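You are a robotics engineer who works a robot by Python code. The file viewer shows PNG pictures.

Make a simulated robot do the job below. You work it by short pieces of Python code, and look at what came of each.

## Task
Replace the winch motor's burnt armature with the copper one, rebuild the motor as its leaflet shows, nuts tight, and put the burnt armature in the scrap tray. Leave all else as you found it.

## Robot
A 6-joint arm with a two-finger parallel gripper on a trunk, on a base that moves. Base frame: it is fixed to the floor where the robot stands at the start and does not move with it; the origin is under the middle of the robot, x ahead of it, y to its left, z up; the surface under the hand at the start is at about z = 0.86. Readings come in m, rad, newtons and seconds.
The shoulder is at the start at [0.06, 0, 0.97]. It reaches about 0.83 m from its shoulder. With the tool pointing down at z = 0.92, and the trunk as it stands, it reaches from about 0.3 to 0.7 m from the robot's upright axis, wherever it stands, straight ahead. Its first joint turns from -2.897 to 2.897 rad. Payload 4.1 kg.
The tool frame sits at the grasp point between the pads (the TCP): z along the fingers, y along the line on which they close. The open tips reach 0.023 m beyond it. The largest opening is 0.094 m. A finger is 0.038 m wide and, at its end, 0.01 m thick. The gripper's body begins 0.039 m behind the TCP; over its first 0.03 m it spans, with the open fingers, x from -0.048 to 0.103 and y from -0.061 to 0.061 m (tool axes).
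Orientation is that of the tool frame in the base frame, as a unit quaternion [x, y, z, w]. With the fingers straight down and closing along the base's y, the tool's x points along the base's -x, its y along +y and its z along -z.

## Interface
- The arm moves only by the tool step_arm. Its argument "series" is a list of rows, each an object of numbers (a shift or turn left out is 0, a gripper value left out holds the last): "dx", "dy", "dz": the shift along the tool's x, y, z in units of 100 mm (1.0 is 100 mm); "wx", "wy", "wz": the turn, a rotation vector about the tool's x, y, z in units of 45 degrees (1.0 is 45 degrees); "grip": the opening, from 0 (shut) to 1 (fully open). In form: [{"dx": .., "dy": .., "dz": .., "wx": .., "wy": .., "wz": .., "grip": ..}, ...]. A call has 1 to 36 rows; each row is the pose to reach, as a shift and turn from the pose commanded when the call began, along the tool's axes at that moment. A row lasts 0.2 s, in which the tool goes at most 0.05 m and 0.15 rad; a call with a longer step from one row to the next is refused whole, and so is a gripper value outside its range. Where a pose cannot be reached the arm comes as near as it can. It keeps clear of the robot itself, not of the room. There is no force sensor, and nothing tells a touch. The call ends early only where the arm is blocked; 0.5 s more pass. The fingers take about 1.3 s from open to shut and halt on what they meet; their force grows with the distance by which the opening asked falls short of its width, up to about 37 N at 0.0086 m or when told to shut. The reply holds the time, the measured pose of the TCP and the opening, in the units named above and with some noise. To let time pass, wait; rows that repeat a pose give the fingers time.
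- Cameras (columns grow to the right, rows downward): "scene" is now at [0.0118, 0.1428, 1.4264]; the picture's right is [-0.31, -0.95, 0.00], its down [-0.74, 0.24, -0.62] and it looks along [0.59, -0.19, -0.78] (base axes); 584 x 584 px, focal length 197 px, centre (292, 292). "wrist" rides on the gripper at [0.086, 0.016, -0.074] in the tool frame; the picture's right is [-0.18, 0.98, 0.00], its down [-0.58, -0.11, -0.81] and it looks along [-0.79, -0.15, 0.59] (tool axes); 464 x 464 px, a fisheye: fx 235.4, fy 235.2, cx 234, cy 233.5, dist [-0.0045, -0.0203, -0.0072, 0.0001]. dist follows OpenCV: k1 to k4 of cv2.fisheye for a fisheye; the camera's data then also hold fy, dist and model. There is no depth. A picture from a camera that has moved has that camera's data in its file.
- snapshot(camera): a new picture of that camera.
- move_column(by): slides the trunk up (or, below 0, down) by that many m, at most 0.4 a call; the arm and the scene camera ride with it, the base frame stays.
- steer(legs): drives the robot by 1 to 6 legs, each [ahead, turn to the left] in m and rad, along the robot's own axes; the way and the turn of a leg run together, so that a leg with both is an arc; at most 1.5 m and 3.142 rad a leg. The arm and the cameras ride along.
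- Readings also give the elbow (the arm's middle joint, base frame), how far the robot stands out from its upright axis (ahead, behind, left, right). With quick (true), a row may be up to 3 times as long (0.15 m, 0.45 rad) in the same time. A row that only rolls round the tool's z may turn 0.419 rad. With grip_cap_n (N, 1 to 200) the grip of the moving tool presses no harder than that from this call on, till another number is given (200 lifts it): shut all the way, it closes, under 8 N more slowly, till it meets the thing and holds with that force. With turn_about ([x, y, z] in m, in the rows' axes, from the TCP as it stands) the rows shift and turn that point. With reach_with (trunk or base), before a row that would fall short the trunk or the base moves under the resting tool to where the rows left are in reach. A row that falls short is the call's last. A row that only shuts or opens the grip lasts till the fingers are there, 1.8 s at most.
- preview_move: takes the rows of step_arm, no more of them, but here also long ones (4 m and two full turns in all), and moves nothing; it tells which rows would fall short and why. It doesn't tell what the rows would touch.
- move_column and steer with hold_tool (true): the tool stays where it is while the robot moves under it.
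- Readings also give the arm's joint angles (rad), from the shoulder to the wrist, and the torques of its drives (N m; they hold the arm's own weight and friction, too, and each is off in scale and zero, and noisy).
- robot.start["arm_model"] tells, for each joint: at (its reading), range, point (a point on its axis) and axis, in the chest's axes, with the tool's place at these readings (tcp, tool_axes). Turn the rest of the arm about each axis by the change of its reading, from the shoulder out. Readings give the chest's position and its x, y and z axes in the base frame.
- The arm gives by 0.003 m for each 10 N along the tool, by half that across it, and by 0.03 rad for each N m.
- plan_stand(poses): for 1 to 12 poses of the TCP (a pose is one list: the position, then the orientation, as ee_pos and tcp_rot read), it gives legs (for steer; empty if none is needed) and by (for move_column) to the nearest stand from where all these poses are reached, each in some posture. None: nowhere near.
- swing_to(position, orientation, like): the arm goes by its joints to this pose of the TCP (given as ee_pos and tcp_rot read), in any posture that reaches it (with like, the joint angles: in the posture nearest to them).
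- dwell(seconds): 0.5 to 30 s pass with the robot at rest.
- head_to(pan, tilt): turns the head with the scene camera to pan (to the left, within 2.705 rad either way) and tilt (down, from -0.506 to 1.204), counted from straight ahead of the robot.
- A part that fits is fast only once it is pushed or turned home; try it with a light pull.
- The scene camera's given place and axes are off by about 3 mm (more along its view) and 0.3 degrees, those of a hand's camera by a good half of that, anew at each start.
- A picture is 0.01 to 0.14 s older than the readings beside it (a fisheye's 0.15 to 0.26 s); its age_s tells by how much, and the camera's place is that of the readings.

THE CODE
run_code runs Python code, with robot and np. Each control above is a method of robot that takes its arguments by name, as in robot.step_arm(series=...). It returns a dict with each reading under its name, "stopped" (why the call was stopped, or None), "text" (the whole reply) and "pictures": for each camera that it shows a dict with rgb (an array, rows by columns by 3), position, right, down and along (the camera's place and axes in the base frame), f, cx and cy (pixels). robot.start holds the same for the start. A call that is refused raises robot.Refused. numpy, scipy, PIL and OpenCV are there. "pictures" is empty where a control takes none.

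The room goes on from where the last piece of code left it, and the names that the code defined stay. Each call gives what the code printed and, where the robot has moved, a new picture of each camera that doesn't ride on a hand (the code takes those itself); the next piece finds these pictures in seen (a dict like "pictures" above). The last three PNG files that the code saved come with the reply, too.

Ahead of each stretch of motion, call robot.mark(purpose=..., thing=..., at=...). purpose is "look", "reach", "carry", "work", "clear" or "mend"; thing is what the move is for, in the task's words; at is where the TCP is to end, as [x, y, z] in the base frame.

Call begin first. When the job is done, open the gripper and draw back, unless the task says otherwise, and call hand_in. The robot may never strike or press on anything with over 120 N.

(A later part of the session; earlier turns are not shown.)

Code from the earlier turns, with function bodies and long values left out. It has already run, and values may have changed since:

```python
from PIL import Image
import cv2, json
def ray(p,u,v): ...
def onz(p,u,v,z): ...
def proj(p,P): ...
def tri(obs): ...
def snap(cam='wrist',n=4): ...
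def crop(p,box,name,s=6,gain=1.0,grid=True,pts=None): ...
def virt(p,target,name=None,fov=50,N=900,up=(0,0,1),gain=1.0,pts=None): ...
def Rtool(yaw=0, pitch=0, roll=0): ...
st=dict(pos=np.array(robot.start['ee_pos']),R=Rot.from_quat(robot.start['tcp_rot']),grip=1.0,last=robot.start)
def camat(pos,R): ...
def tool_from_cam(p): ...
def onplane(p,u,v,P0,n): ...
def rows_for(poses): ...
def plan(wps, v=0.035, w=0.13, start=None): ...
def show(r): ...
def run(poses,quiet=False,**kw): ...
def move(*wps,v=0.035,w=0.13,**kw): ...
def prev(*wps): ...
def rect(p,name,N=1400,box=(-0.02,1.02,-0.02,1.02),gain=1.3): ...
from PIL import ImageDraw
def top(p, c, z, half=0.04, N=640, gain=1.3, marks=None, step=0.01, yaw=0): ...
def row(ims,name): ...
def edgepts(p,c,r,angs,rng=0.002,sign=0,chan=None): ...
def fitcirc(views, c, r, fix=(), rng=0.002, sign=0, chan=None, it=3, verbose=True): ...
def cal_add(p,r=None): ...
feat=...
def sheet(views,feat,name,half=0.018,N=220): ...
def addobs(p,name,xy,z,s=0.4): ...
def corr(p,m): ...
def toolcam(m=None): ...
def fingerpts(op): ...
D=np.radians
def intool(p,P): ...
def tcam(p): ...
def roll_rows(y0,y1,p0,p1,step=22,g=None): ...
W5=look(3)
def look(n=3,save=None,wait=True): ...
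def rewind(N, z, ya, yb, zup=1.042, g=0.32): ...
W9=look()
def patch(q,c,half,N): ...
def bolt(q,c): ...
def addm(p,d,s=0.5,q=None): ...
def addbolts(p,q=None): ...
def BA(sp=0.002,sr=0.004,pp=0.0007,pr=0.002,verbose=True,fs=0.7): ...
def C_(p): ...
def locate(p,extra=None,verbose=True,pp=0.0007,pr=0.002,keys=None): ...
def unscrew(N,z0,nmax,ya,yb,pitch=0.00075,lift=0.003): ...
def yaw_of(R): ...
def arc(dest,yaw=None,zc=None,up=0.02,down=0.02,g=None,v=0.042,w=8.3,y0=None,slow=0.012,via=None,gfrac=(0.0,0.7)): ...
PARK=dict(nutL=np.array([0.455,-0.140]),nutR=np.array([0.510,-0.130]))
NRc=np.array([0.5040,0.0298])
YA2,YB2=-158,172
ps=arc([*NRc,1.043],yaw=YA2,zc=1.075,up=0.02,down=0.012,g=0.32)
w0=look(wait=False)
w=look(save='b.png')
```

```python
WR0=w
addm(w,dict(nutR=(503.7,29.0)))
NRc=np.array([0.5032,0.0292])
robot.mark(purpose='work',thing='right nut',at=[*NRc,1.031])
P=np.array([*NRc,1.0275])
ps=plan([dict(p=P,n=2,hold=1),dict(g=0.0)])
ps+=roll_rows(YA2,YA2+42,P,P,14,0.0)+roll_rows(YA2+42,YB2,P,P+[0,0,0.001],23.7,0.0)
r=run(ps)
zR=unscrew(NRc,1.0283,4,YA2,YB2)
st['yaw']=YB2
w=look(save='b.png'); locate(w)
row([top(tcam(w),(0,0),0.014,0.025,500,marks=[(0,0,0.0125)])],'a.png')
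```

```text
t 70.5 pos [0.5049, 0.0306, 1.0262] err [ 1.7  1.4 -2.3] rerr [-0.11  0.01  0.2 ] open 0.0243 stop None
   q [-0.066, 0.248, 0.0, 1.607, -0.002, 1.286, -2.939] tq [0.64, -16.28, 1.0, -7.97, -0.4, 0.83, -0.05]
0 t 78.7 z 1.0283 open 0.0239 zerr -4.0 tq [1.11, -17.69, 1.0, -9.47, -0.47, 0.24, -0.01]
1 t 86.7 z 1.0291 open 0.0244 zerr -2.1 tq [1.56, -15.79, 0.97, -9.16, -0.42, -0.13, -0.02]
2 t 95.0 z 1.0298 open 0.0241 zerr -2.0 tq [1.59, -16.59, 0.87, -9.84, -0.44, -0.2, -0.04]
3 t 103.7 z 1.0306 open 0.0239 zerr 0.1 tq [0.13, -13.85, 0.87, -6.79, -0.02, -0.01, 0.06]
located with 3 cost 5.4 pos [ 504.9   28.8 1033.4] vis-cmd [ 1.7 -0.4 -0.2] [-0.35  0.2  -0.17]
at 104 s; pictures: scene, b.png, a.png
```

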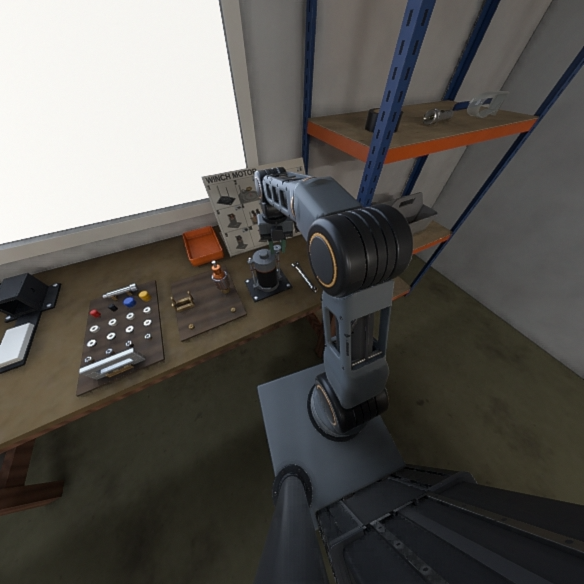

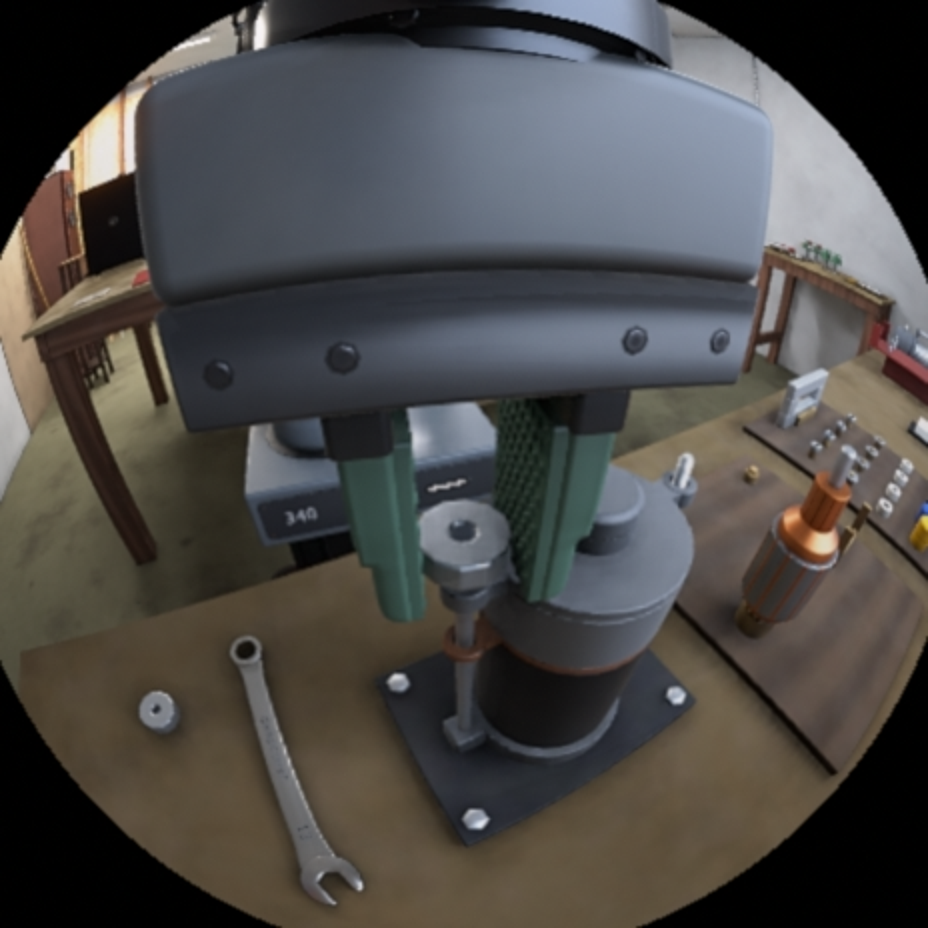

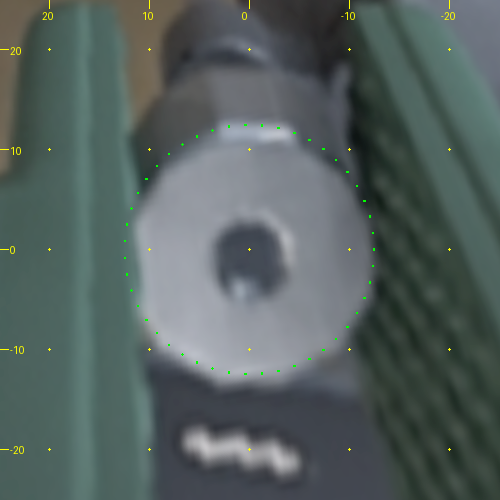

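```python
print(addbolts(w)); WR1=w
robot.mark(purpose='carry',thing='right nut',at=[*PARK['nutR'],0.885])
ps=arc([*PARK['nutR'],0.890],yaw=8,zc=1.072,up=0.02,down=0.03)
ps+=[(np.array([*PARK['nutR'],z]),Rtool(8),0.0) for z in (0.887,0.8852,0.8852)]
r=run(ps)
robot.mark(purpose='clear',thing='right nut',at=[*PARK['nutR'],0.91])
r=run([(st['pos'],st['R'],0.34)])
wn=look(wait=False)
MC=np.array([0.4968,0.0757]); MYAW=8.6
robot.mark(purpose='reach',thing='end cap',at=[*MC,1.026])
r=run(arc([MC[0]-0.001,MC[1],1.050],yaw=MYAW,zc=1.07,up=0.02,down=0.005,g=0.42))
w=look(save='b.png'); locate(w); print(addbolts(w)); WC0=w
row([top(C_(w),MC,1.0115,0.06,800),top(C_(wn),PARK['nutR'],0.872,0.025,400)],'a.png')
```

```text
['bFR', 'bBL', 'bBR']
t 110.0 pos [0.511, -0.1293, 0.8867] err [1.  0.7 1.5] rerr [-0.12  0.11 -0.2 ] open 0.0239 stop None
   q [0.279, 0.476, 0.0, 1.721, -0.003, 0.946, -0.414] tq [-0.16, -15.97, 1.04, -5.96, 0.06, 0.02, 0.03]
t 110.8 pos [0.511, -0.1292, 0.8866] err [1.  0.8 1.4] rerr [-0.12  0.11 -0.2 ] open 0.032 stop None
   q [0.279, 0.476, 0.0, 1.721, -0.003, 0.946, -0.414] tq [0.01, -16.48, 1.02, -6.07, 0.05, 0.11, 0.02]
t 113.9 pos [0.497, 0.0746, 1.0516] err [ 1.2 -1.1  1.6] rerr [-0.1  -0.24  0.12] open 0.039 stop None
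   q [-0.169, 0.229, 0.0, 1.56, -0.002, 1.349, 0.021] tq [-0.1, -14.13, 0.8, -6.76, 0.17, 0.02, 0.02]
located with 2 cost 5.6 pos [ 496.8   74.9 1050.2] vis-cmd [ 1.  -0.8  0.2] [ 0.01 -0.17  0.05]
['bFL', 'bFR']
at 114 s; pictures: scene, b.png, a.png
```

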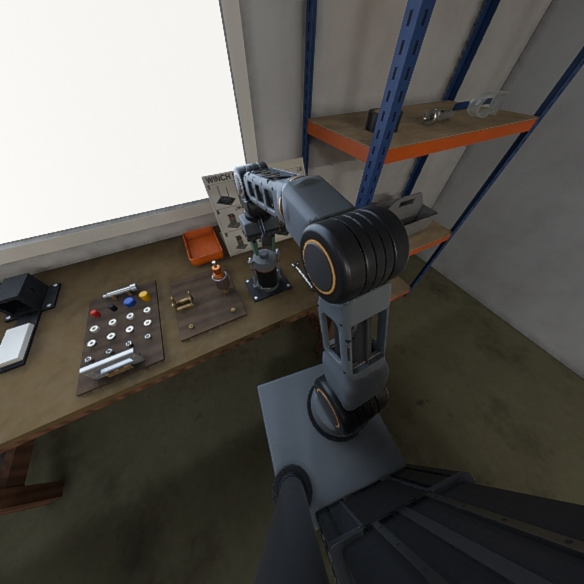

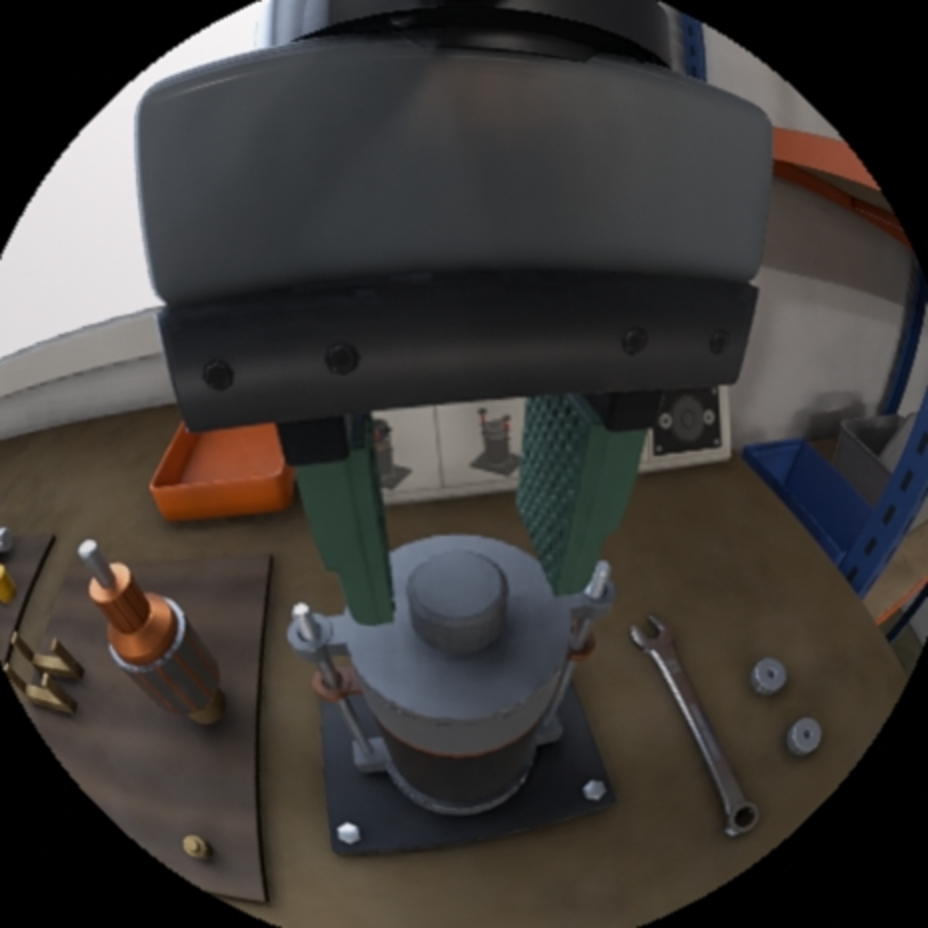

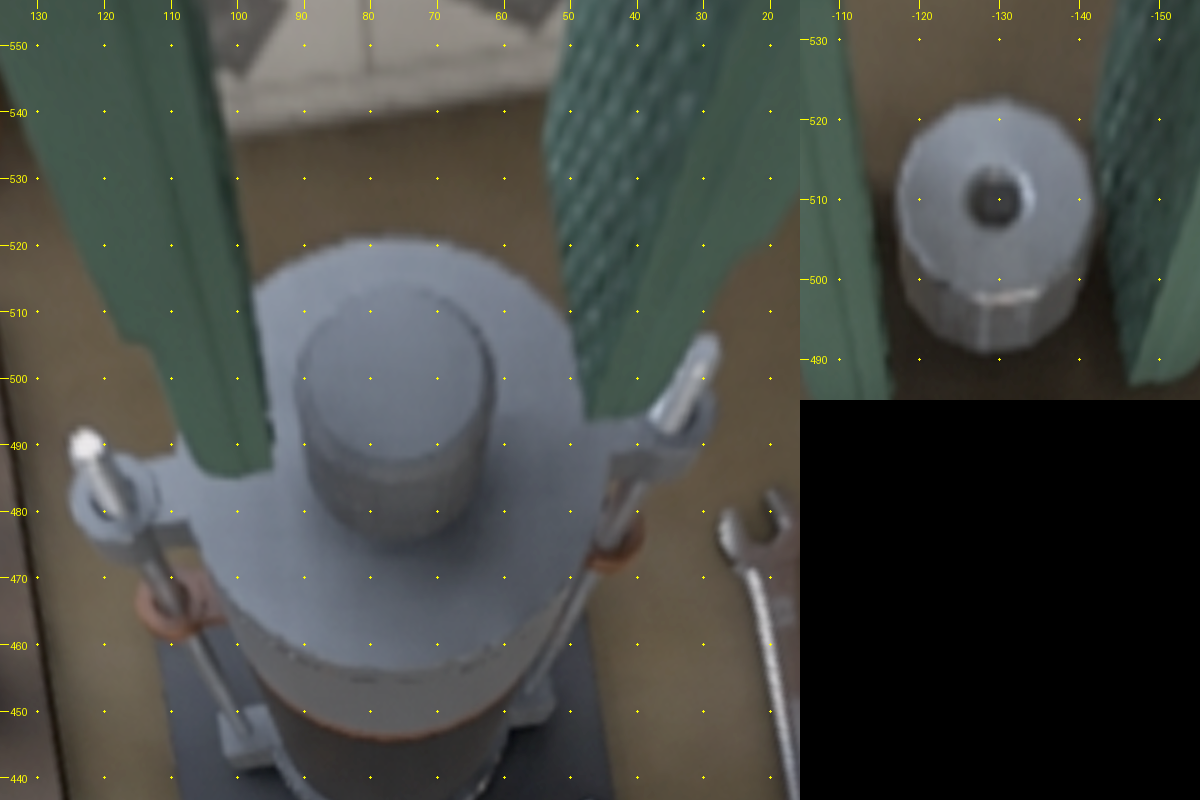

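```python
feat['studL']=(0.490,0.1225,1.0115); feat['studR']=(0.504,0.0295,1.0115)
addm(WR0,dict(studL=(488.8,122.8),studR=(504.9,29.1)))
addm(WC0,dict(studL=(490.3,122.7),studR=(504,29.6)))
sheet([C_(x) for x in (WR0,WR1,WC0,W5,W9)],{k:feat[k] for k in ['studL','studR','knob','cu','pegR']},'a.png',half=0.016,N=240)
for p_ in (WC0,WR0):
    q=C_(p_); a0=180 if p_ is WC0 else 20
    for z0 in (0.970,):
        f=fitcirc([(q,D(np.arange(a0-35,a0+35,3)))],(0.497,0.076,z0),0.036,fix=('x','y','r'),rng=0.003,sign=1,chan=(1,-0.5,-0.5))
row([top(C_(p_),MC,f[2],0.06,600,marks=[(0.497,0.076,0.036)]) for p_ in (WC0,WR0)],'b.png')
```

```text
circ [497.    76.   968.61  36.  ] med res 0.11 24
circ [497.    76.   968.53  36.  ] med res 0.18 24
at 114 s; pictures: a.png, b.png
```

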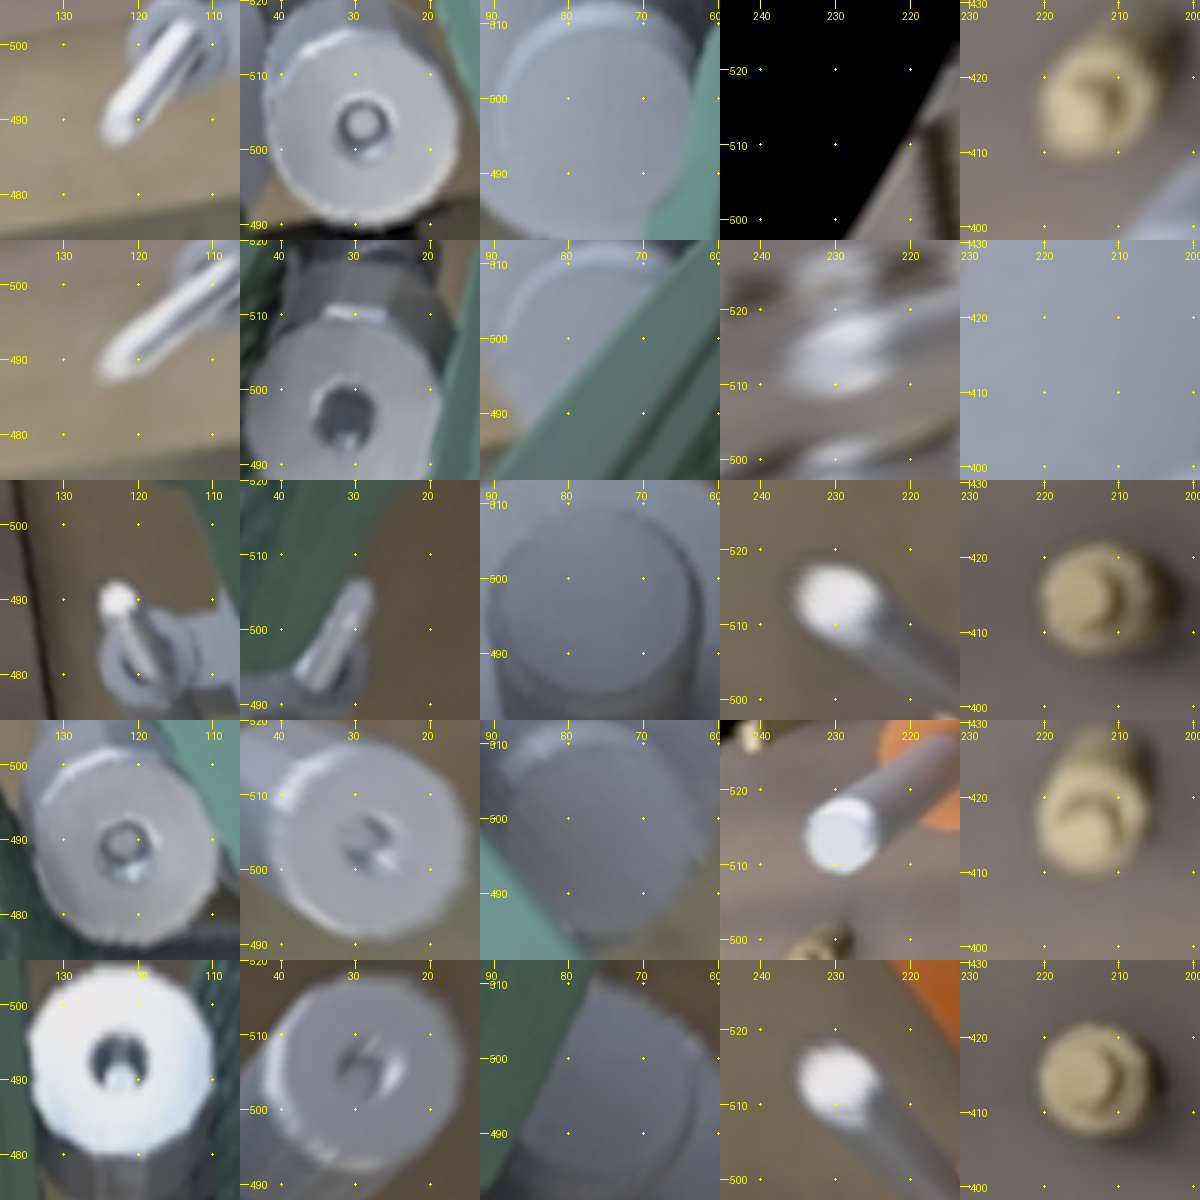

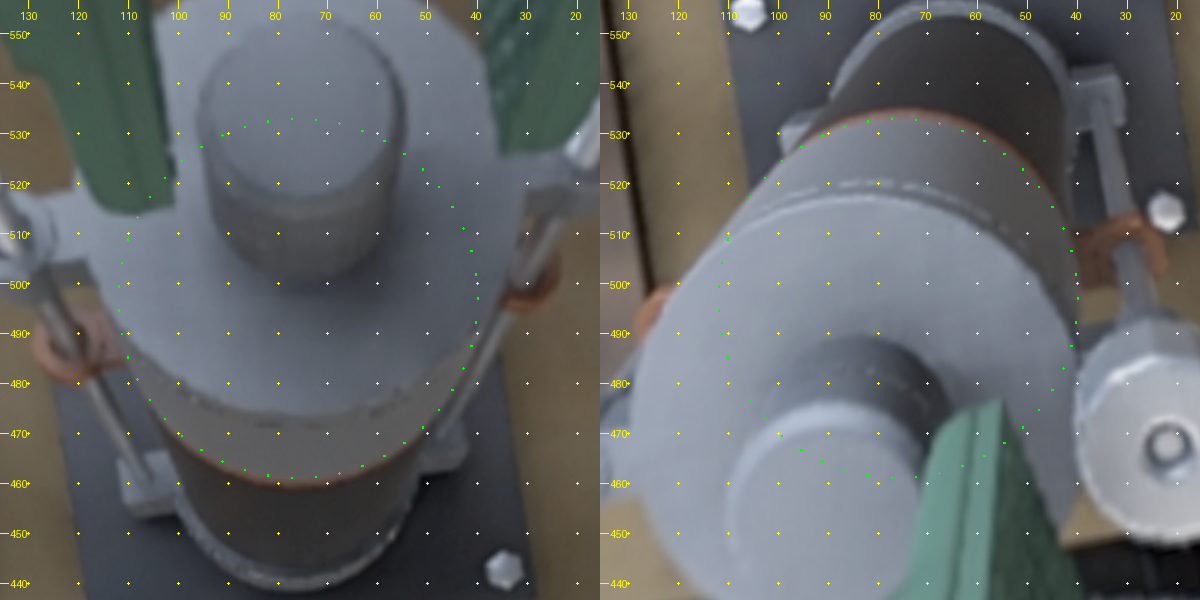

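```python
addm(WR0,dict(pegR=(413.2,216.3))); addm(WR1,dict(studL=(489.5,123)),0.7)
addm(WC0,dict(cu=(513.5,230.5),pegR=(414.3,215.3)))
addm(W5,dict(studL=(489.6,122.4))); addm(W9,dict(studL=(490.3,122.6)))
MW,MS,X=BA(); feat.update({k:tuple(v) for k,v in X.items()})
MC=(np.array(feat['studL'])+feat['studR'])[:2]/2; dS=np.array(feat['studL'])-feat['studR']; MYAW=np.degrees(np.arctan2(-dS[0],dS[1])); print(MC,MYAW,np.linalg.norm(dS))
Pc=np.array([MC[0]-0.0008,MC[1]+0.0003,1.026])
r=move(dict(p=Pc,R=Rtool(MYAW),n=3,hold=1),dict(g=0.0)); st['yaw']=MYAW
WCg=look(save='b.png'); locate(WCg)
```

```text
cost 59.645132441318886 n 156
wrist [ 1.585  -0.0884  2.2293 -1.3162  1.7981 -0.2111] sd [0.3016 0.4281 0.6838 1.6931 2.2206 1.6584]
scene [ 2.4234  1.7206  0.7768 -3.1495  2.1546  2.7543] finger [ 1.0563 -0.65   -0.0826]
bBL [530.8 146.5 869.8] [0.4 0.5 1. ]
bBR [550.5  19.7 869.3] [0.5 0.5 1.2]
bFL [443.7 132.9 870.1] [0.4 0.5 1. ]
bFR [463.1   6.3 869.6] [0.4 0.4 1. ]
cu [ 513.5  230.  1006.8] [0.5 0.8 0.7]
knob [ 497.2   76.  1016.4] [0.4 0.4 0.7]
nutL [ 490.1  122.  1013.5] [0.4 0.5 0.7]
nutR [ 504.4   29.5 1013.2] [0.4 0.4 0.7]
pegL [392.6 351.  879. ] [1.9 2.7 2.4]
pegR [414.4 215.7 880.1] [0.7 0.8 1.2]
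studL [ 489.9  122.7 1012.3] [0.4 0.4 0.6]
studR [ 504.6   29.3 1010.9] [0.5 0.4 0.7]
worst [('knob', 1, [-1.2, -0.5]), ('pegR', 4, [-0.4, 1.2]), ('pegR', 1, [-1.0, -0.1]), ('pegR', 2, [0.1, -0.7])]
  vis-cmd [ 0.7 -0.7 -0.1] [-0.01  0.05  0.17]  read-cmd [ 0.7 -1.3 -0.5]
  vis-cmd [ 0.4 -0.3 -1. ] [0.   0.28 0.44]  read-cmd [ 0.3  0.2 -1.5]
  vis-cmd [-0.6 -0.2 -1.3] [-0.07  0.23 -0.25]  read-cmd [-1.1 -0.1 -1.5]
  vis-cmd [ 1.3 -0.2 -2.9] [-0.19 -0.14  0.07]  read-cmd [ 1.7 -1.3 -3.2]
  vis-cmd [ 1.6  0.9 -0. ] [-0.25  0.09 -0.06]  read-cmd [1.2 0.7 1. ]
  vis-cmd [ 1.7 -0.4  0.2] [-0.34  0.21 -0.21]  read-cmd [ 2.  -0.3  0.7]
  vis-cmd [ 1.2 -0.6  0.2] [ 0.03 -0.17  0.02]  read-cmd [1.5 0.7 0.2]
[0.4973 0.076 ] 8.936617387227264 0.09452955929033444
t 116.0 pos [0.4974, 0.0759, 1.0256] err [ 0.9 -0.4 -0.4] rerr [-0.1  -0.24  0.12] open 0.0297 stop None
   q [-0.171, 0.243, 0.0, 1.616, 0.0, 1.279, 0.012] tq [0.94, -14.24, 1.0, -6.93, -0.24, 0.07, -0.03]
located with 2 cost 4.2 pos [ 496.9   76.  1026.6] vis-cmd [ 0.4 -0.3  0.6] [ 0.06 -0.13  0.18]
at 117 s; pictures: scene, b.png
```

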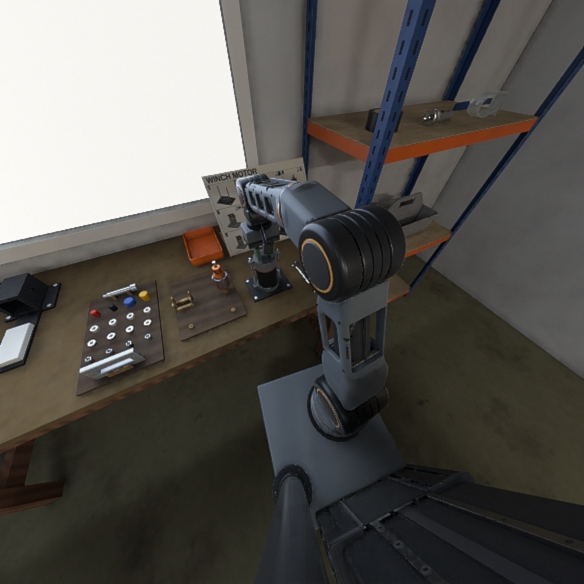

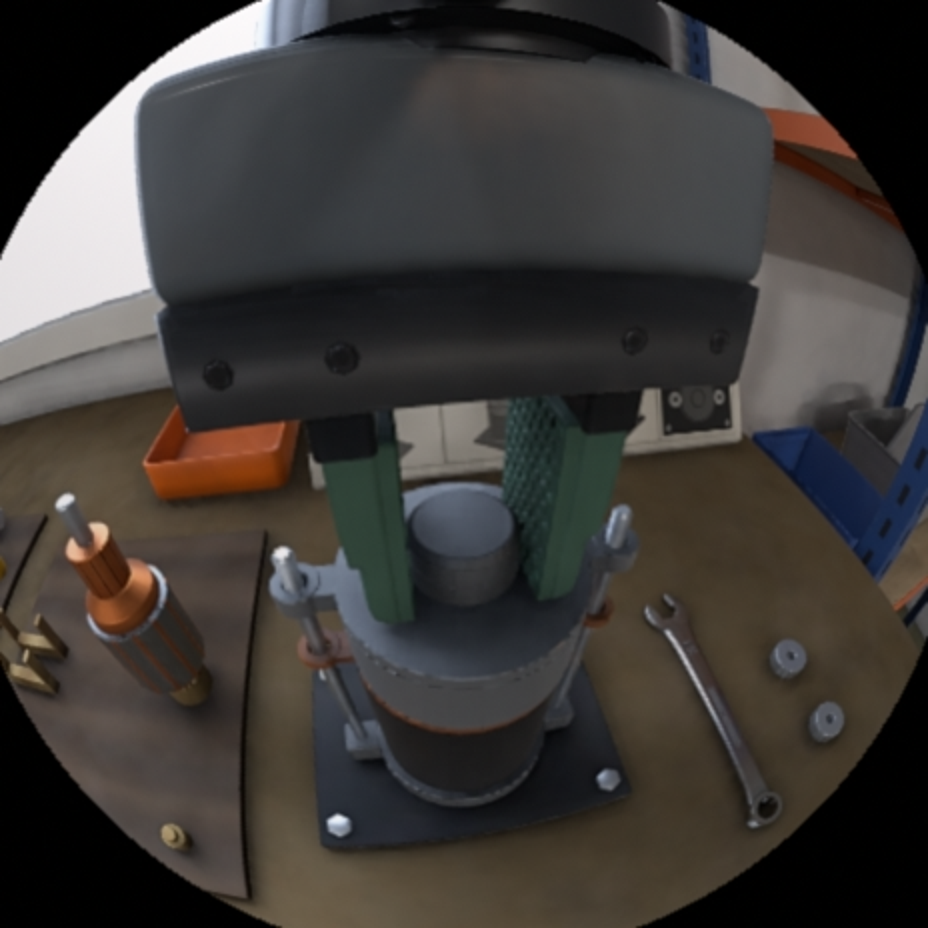

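```python
PARK['cap']=np.array([0.625,-0.135])
robot.mark(purpose='carry',thing='end cap',at=[*PARK['cap'],0.918])
r=move(dict(p=Pc+[0,0,0.018],v=0.005))
WC1=look(); locate(WC1); show(st['last'])
if abs(st['last']['ee_pos'][2]-st['pos'][2])<0.003:
    r=move(dict(p=Pc+[0,0,0.062],v=0.012))
    WC2=look(save='b.png'); locate(WC2)
Image.fromarray(WC1['rgb'][::-1,::-1]).resize((928,928),Image.BICUBIC).save('a.png')
```

```text
t 117.7 pos [0.4983, 0.076, 1.0432] err [ 1.8 -0.3 -0.8] rerr [-0.22 -0.13  0.12] open 0.0297 stop None
   q [-0.173, 0.234, 0.0, 1.574, -0.002, 1.33, 0.014] tq [0.18, -14.81, 0.91, -7.26, 0.11, 0.09, -0.01]
located with 2 cost 1.3 pos [ 497.6   76.5 1044.2] vis-cmd [1.2 0.2 0.2] [-0.   -0.08  0.24]
t 118.2 pos [0.4983, 0.0761, 1.043] err [ 1.8 -0.2 -1. ] rerr [-0.22 -0.13  0.12] open 0.0297 stop None
   q [-0.173, 0.234, 0.0, 1.574, -0.002, 1.33, 0.014] tq [-0.01, -14.41, 0.94, -7.23, 0.08, 0.09, 0.03]
t 119.5 pos [0.4978, 0.0764, 1.0881] err [1.3 0.1 0.1] rerr [-0.22 -0.13  0.12] open 0.0297 stop None
   q [-0.175, 0.227, 0.0, 1.456, -0.002, 1.457, 0.016] tq [0.33, -15.16, 0.99, -7.25, 0.06, 0.05, -0.03]
located with 2 cost 2.4 pos [ 497.3   76.6 1086.5] vis-cmd [ 0.8  0.3 -1.5] [ 0.03 -0.21  0.26]
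at 120 s; pictures: scene, b.png, a.png
```

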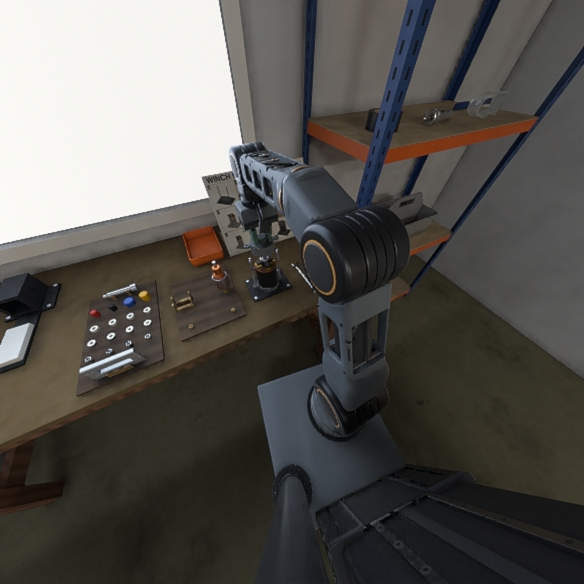

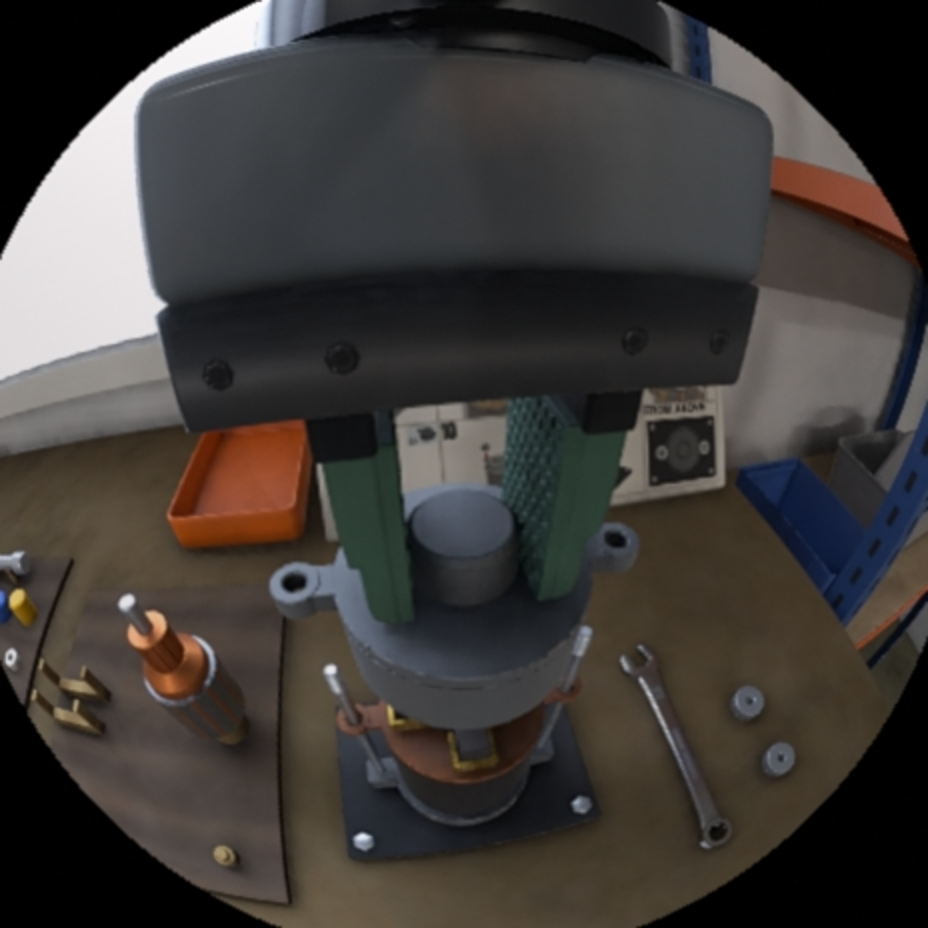

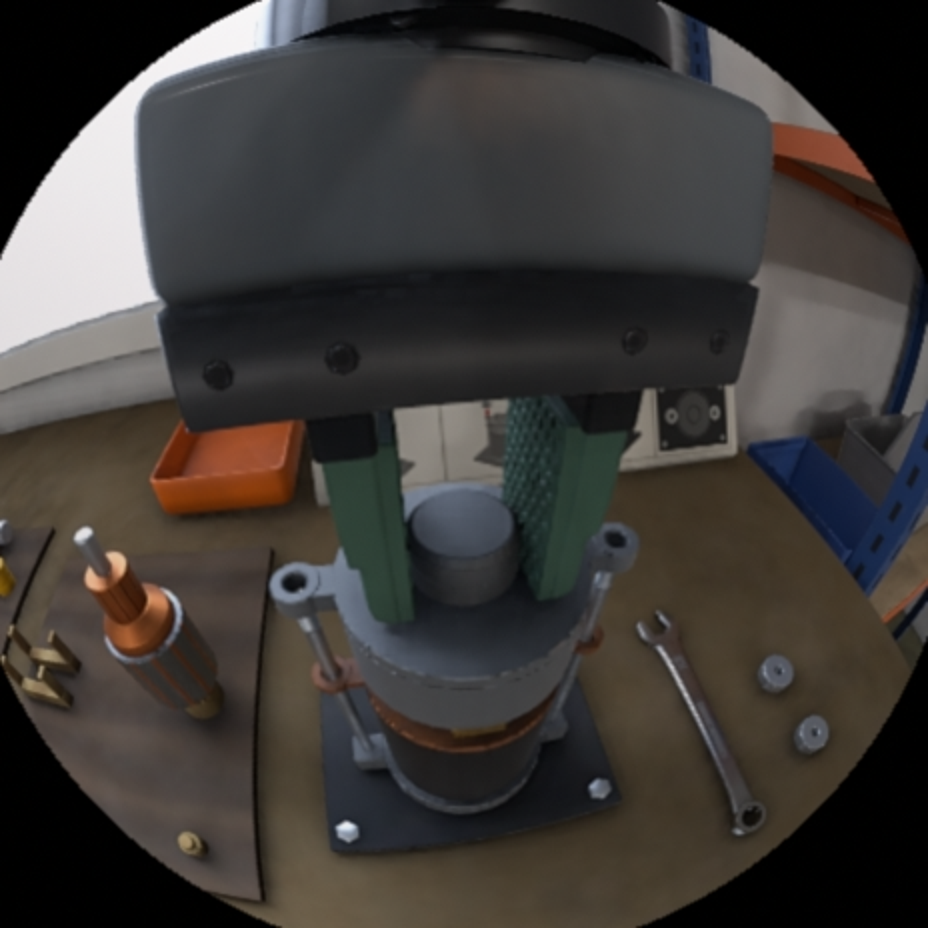

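```python
S3=snap('scene',8); crop(S3,(235,225,295,305),'c.png',12,1.4)
ps=arc([*PARK['cap'],0.924],zc=1.092,up=0.0,down=0.03)
ps+=[(np.array([*PARK['cap'],z]),Rtool(MYAW),0.0) for z in (0.920,0.917,0.917)]
r=run(ps)
WCp=look()
robot.mark(purpose='clear',thing='end cap',at=[*PARK['cap'],0.95])
r=run([(st['pos'],st['R'],0.42)])
WCq=look(wait=False)
row([Image.fromarray(w['rgb'][::-1,::-1]).resize((696,696),Image.BICUBIC) for w in (WCp,WCq)],'a.png')
robot.mark(purpose='reach',thing='bearing',at=[*MC,1.03])
r=run(arc([MC[0]-0.0008,MC[1],1.075],zc=1.085,up=0.025,down=0.0,g=0.42))
WB0=look(6,save='b.png'); locate(WB0)
```

```text
t 123.2 pos [0.6257, -0.1357, 0.9175] err [ 0.7 -0.7  0.5] rerr [-0.1  -0.24  0.12] open 0.0297 stop None
   q [0.236, 0.796, 0.0, 1.082, 0.0, 1.262, -0.394] tq [0.15, -20.38, 0.87, -7.09, 0.05, 0.1, 0.02]
t 124.7 pos [0.6241, -0.1359, 0.9164] err [-0.9 -0.9 -0.6] rerr [-0.1  -0.24  0.12] open 0.0395 stop None
   q [0.236, 0.796, 0.0, 1.084, 0.0, 1.258, -0.394] tq [0.01, -21.51, 1.02, -6.98, 0.07, 0.11, 0.01]
t 128.0 pos [0.496, 0.0773, 1.0747] err [-0.5  1.3 -0.3] rerr [-0.21 -0.25  0.12] open 0.0395 stop None
   q [-0.178, 0.218, 0.0, 1.504, -0.002, 1.415, 0.019] tq [0.06, -14.15, 1.08, -6.97, 0.14, 0.2, -0.04]
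located with 2 cost 0.8 pos [ 494.8   77.6 1074.6] vis-cmd [-1.7  1.6 -0.4] [ 0.14 -0.26  0.23]
at 128 s; pictures: scene, c.png, a.png, b.png
```

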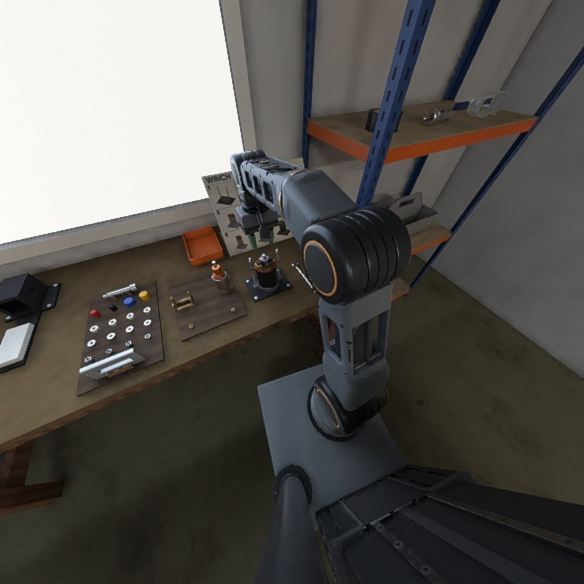

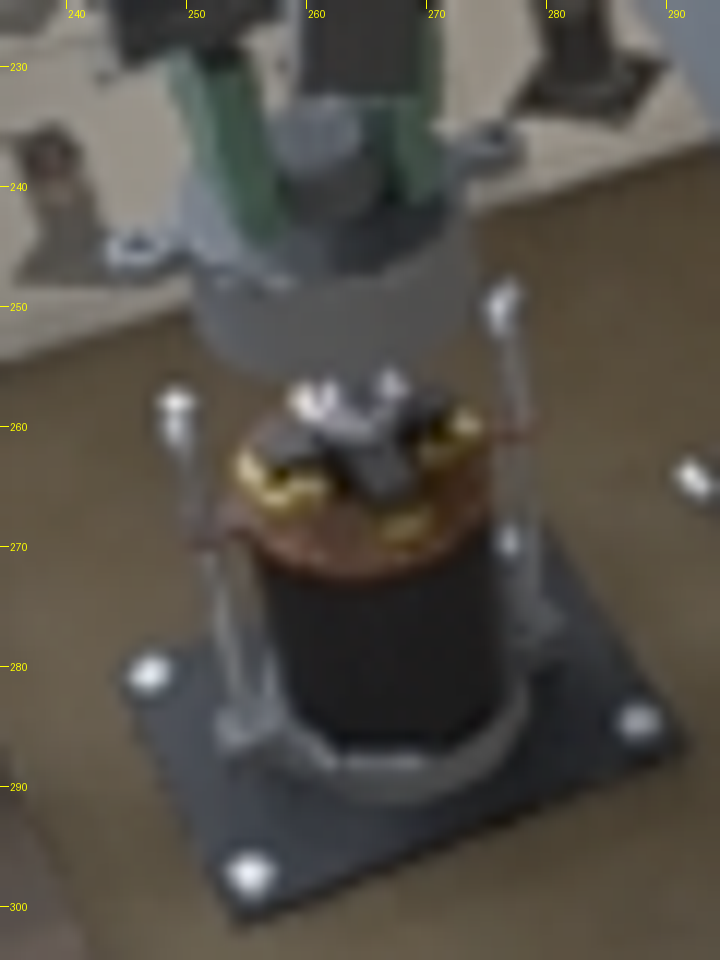

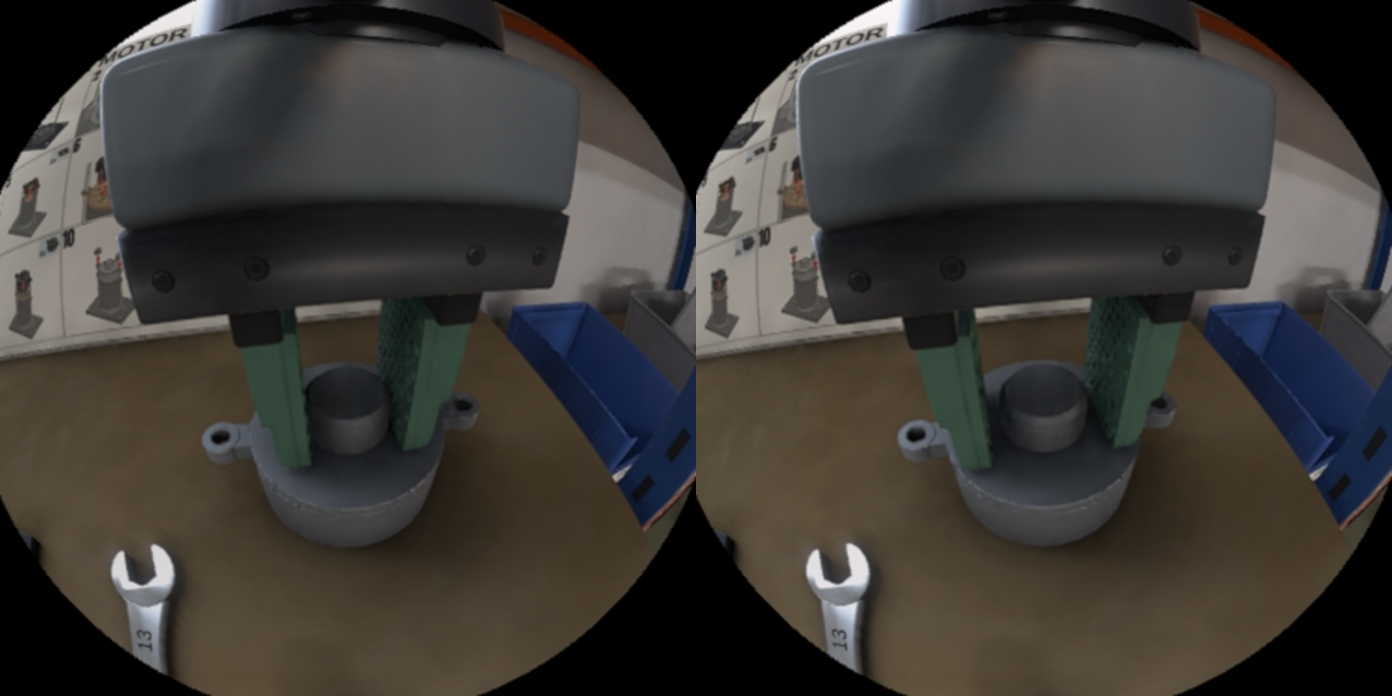

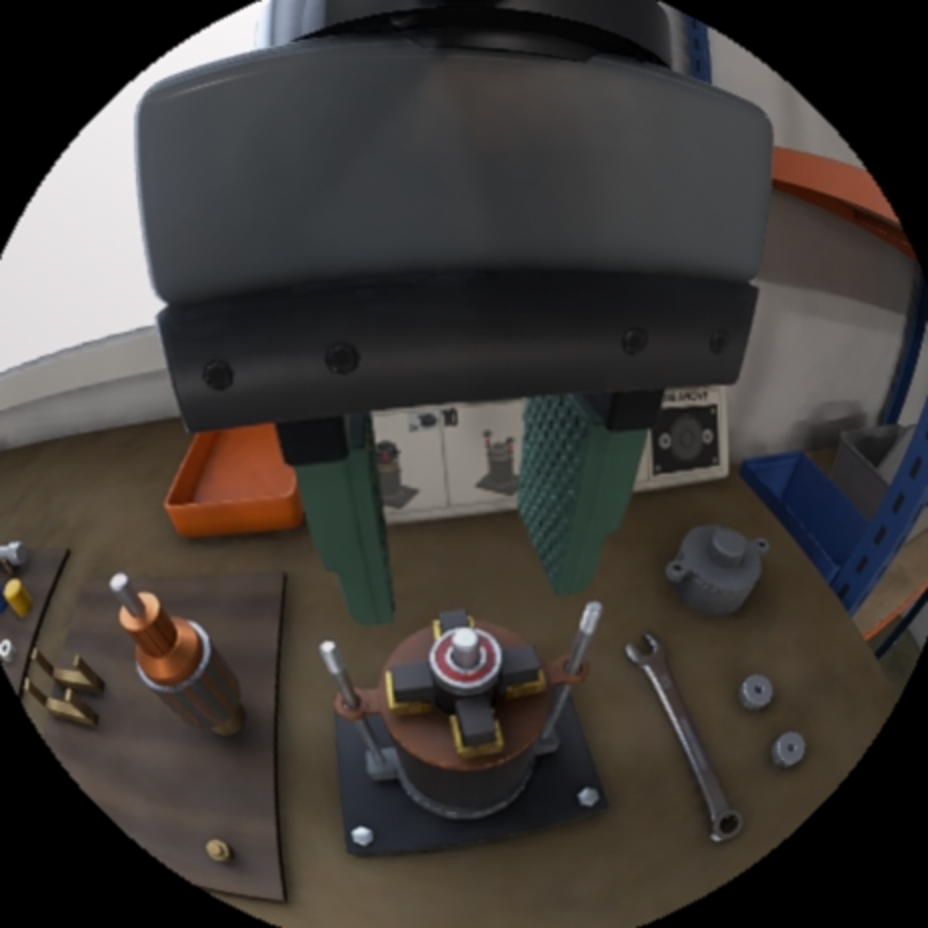

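```python
def side(q,c,yaw,name=None,zr=(0.955,1.02),half=0.055,N=1000,off=0.0,gain=1.3,marks=None):
    # vertical plane through c (+off along heading), facing the heading `yaw`; image left = +lateral
    e=np.array([-np.sin(D(yaw)),np.cos(D(yaw)),0]); h=np.array([np.cos(D(yaw)),np.sin(D(yaw)),0])
    H=int(N*(zr[1]-zr[0])/(2*half)); Z,T=np.meshgrid(np.linspace(zr[1],zr[0],H),np.linspace(half,-half,N),indexing='ij')
    P=np.array([c[0],c[1],0])+off*h+T[...,None]*e+Z[...,None]*np.array([0,0,1.])
    m=proj(q,P).astype(np.float32); img=cv2.remap(q['rgb'],m[...,0],m[...,1],cv2.INTER_CUBIC)
    im=Image.fromarray(np.clip(255*(img/255.)**(1/gain),0,255).astype(np.uint8)); d=ImageDraw.Draw(im)
    for z in np.arange(np.ceil(zr[0]/0.005)*0.005,zr[1],0.005):
        v=(zr[1]-z)/(zr[1]-zr[0])*(H-1); d.text((2,v-5),'%.0f'%(z*1000),fill='yellow')
        for t in np.arange(-np.floor(half/0.005)*0.005,half,0.005):
            u=(half-t)/(2*half)*(N-1); d.point([(u,v),(u+1,v),(u-1,v),(u,v+1),(u,v-1)],fill='yellow' if abs(t)>1e-6 else 'cyan')
    for t in np.arange(-np.floor(half/0.01)*0.01,half,0.01): d.text(((half-t)/(2*half)*(N-1)-6,2),'%.0f'%(t*1000),fill='yellow')
    if name: im.save(name)
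    return im
WB0=look(16,wait=False)
def studobs(p,dL,dR):
    q=C_(p); return [(np.array(feat[k]),proj(q,[d[0]/1000,d[1]/1000,feat[k][2]]),0.4) for k,d in (('studL',dL),('studR',dR)) if d]
locate(WB0)
top(C_(WB0),MC,0.9995,0.055,1000,gain=1.6).save('a.png')
side(C_(WB0),MC,MYAW,'b.png',zr=(0.93,1.04),gain=1.6)
```

```text
located with 2 cost 0.8 pos [ 494.8   77.6 1074.6] vis-cmd [-1.7  1.6 -0.4] [ 0.14 -0.26  0.23]
at 128 s; pictures: a.png, b.png
```

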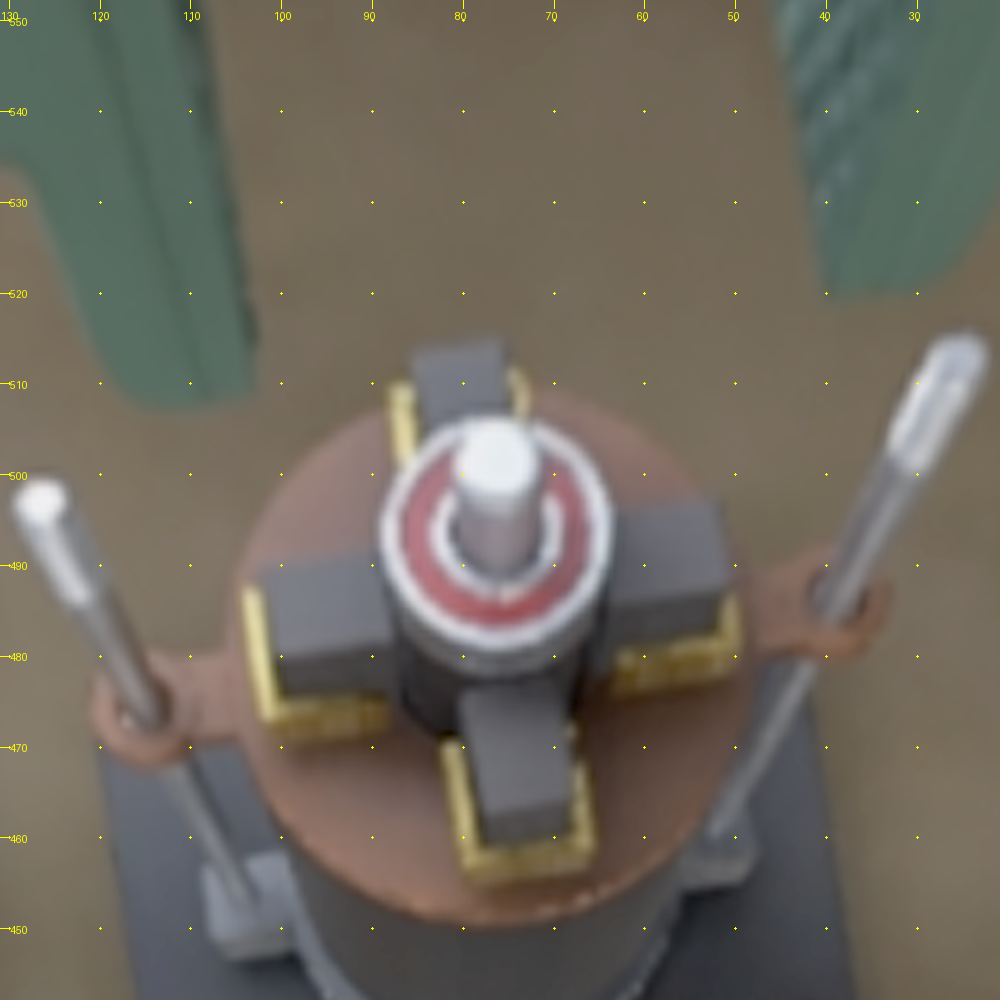

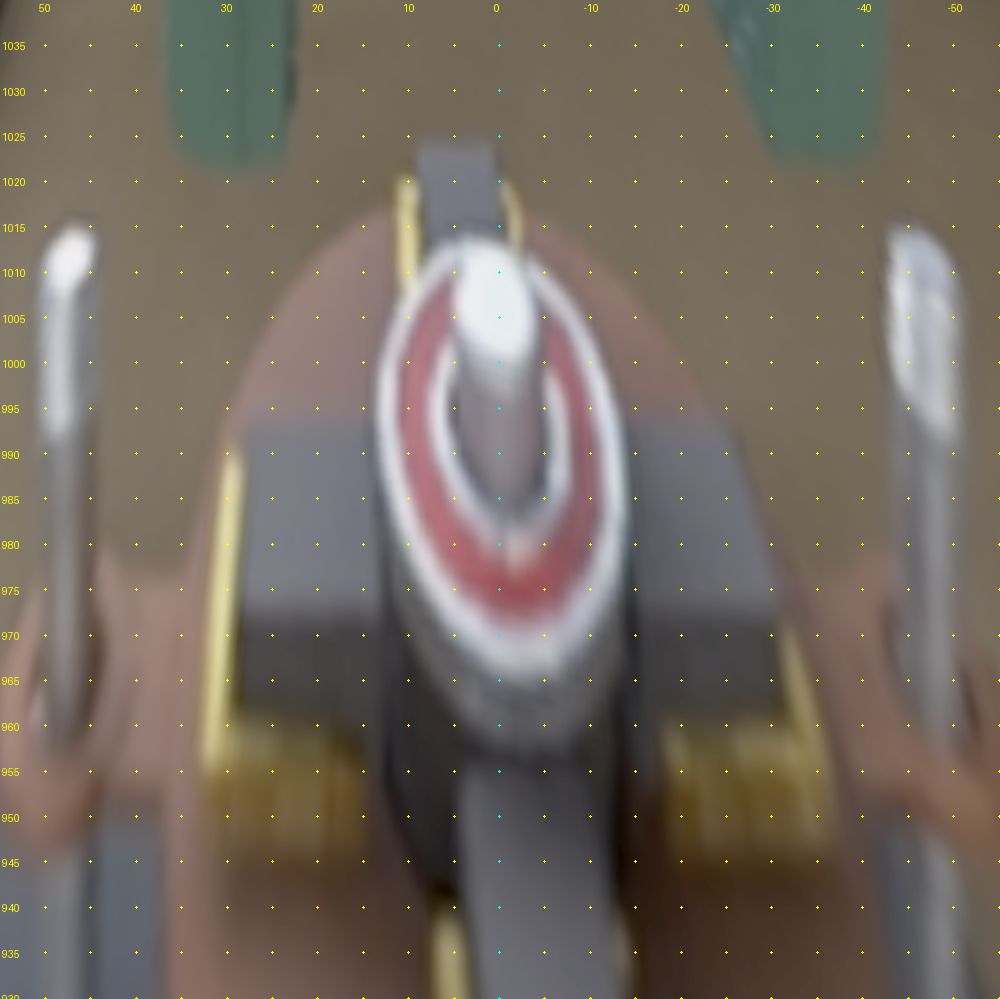

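```python
r=move(dict(p=[MC[0]-0.0003,MC[1],1.024],g=0.38,v=0.018))
WB1=look(8,save='b.png'); locate(WB1)
q=C_(WB1)
side(q,MC,MYAW,'a.png',zr=(0.95,1.025),gain=1.6)
f=fitcirc([(q,D(np.r_[-50:50:5,130:230:5])),(C_(WB0),D(np.r_[-80:-30:5,30:80:5,100:260:5]))],(*MC,0.9935),0.013,fix=('x','y'),sign=-1,rng=0.0015)
top(q,MC,f[2],0.03,800,gain=1.6,marks=[(*MC,f[3])],step=0.005).save('c.png')
```

```text
t 129.6 pos [0.4968, 0.0753, 1.0255] err [-0.2 -0.7  1.5] rerr [-0.11 -0.12  0.12] open 0.036 stop None
   q [-0.171, 0.243, 0.0, 1.621, 0.0, 1.276, 0.012] tq [-0.04, -14.38, 0.95, -7.11, 0.07, 0.16, 0.03]
located with 2 cost 0.4 pos [ 496.8   75.2 1024.3] vis-cmd [-0.2 -0.8  0.3] [ 0.12 -0.17  0.21]
circ [497.26  76.01 993.6   13.14] med res 0.17 88
at 130 s; pictures: scene, b.png, a.png, c.png
```

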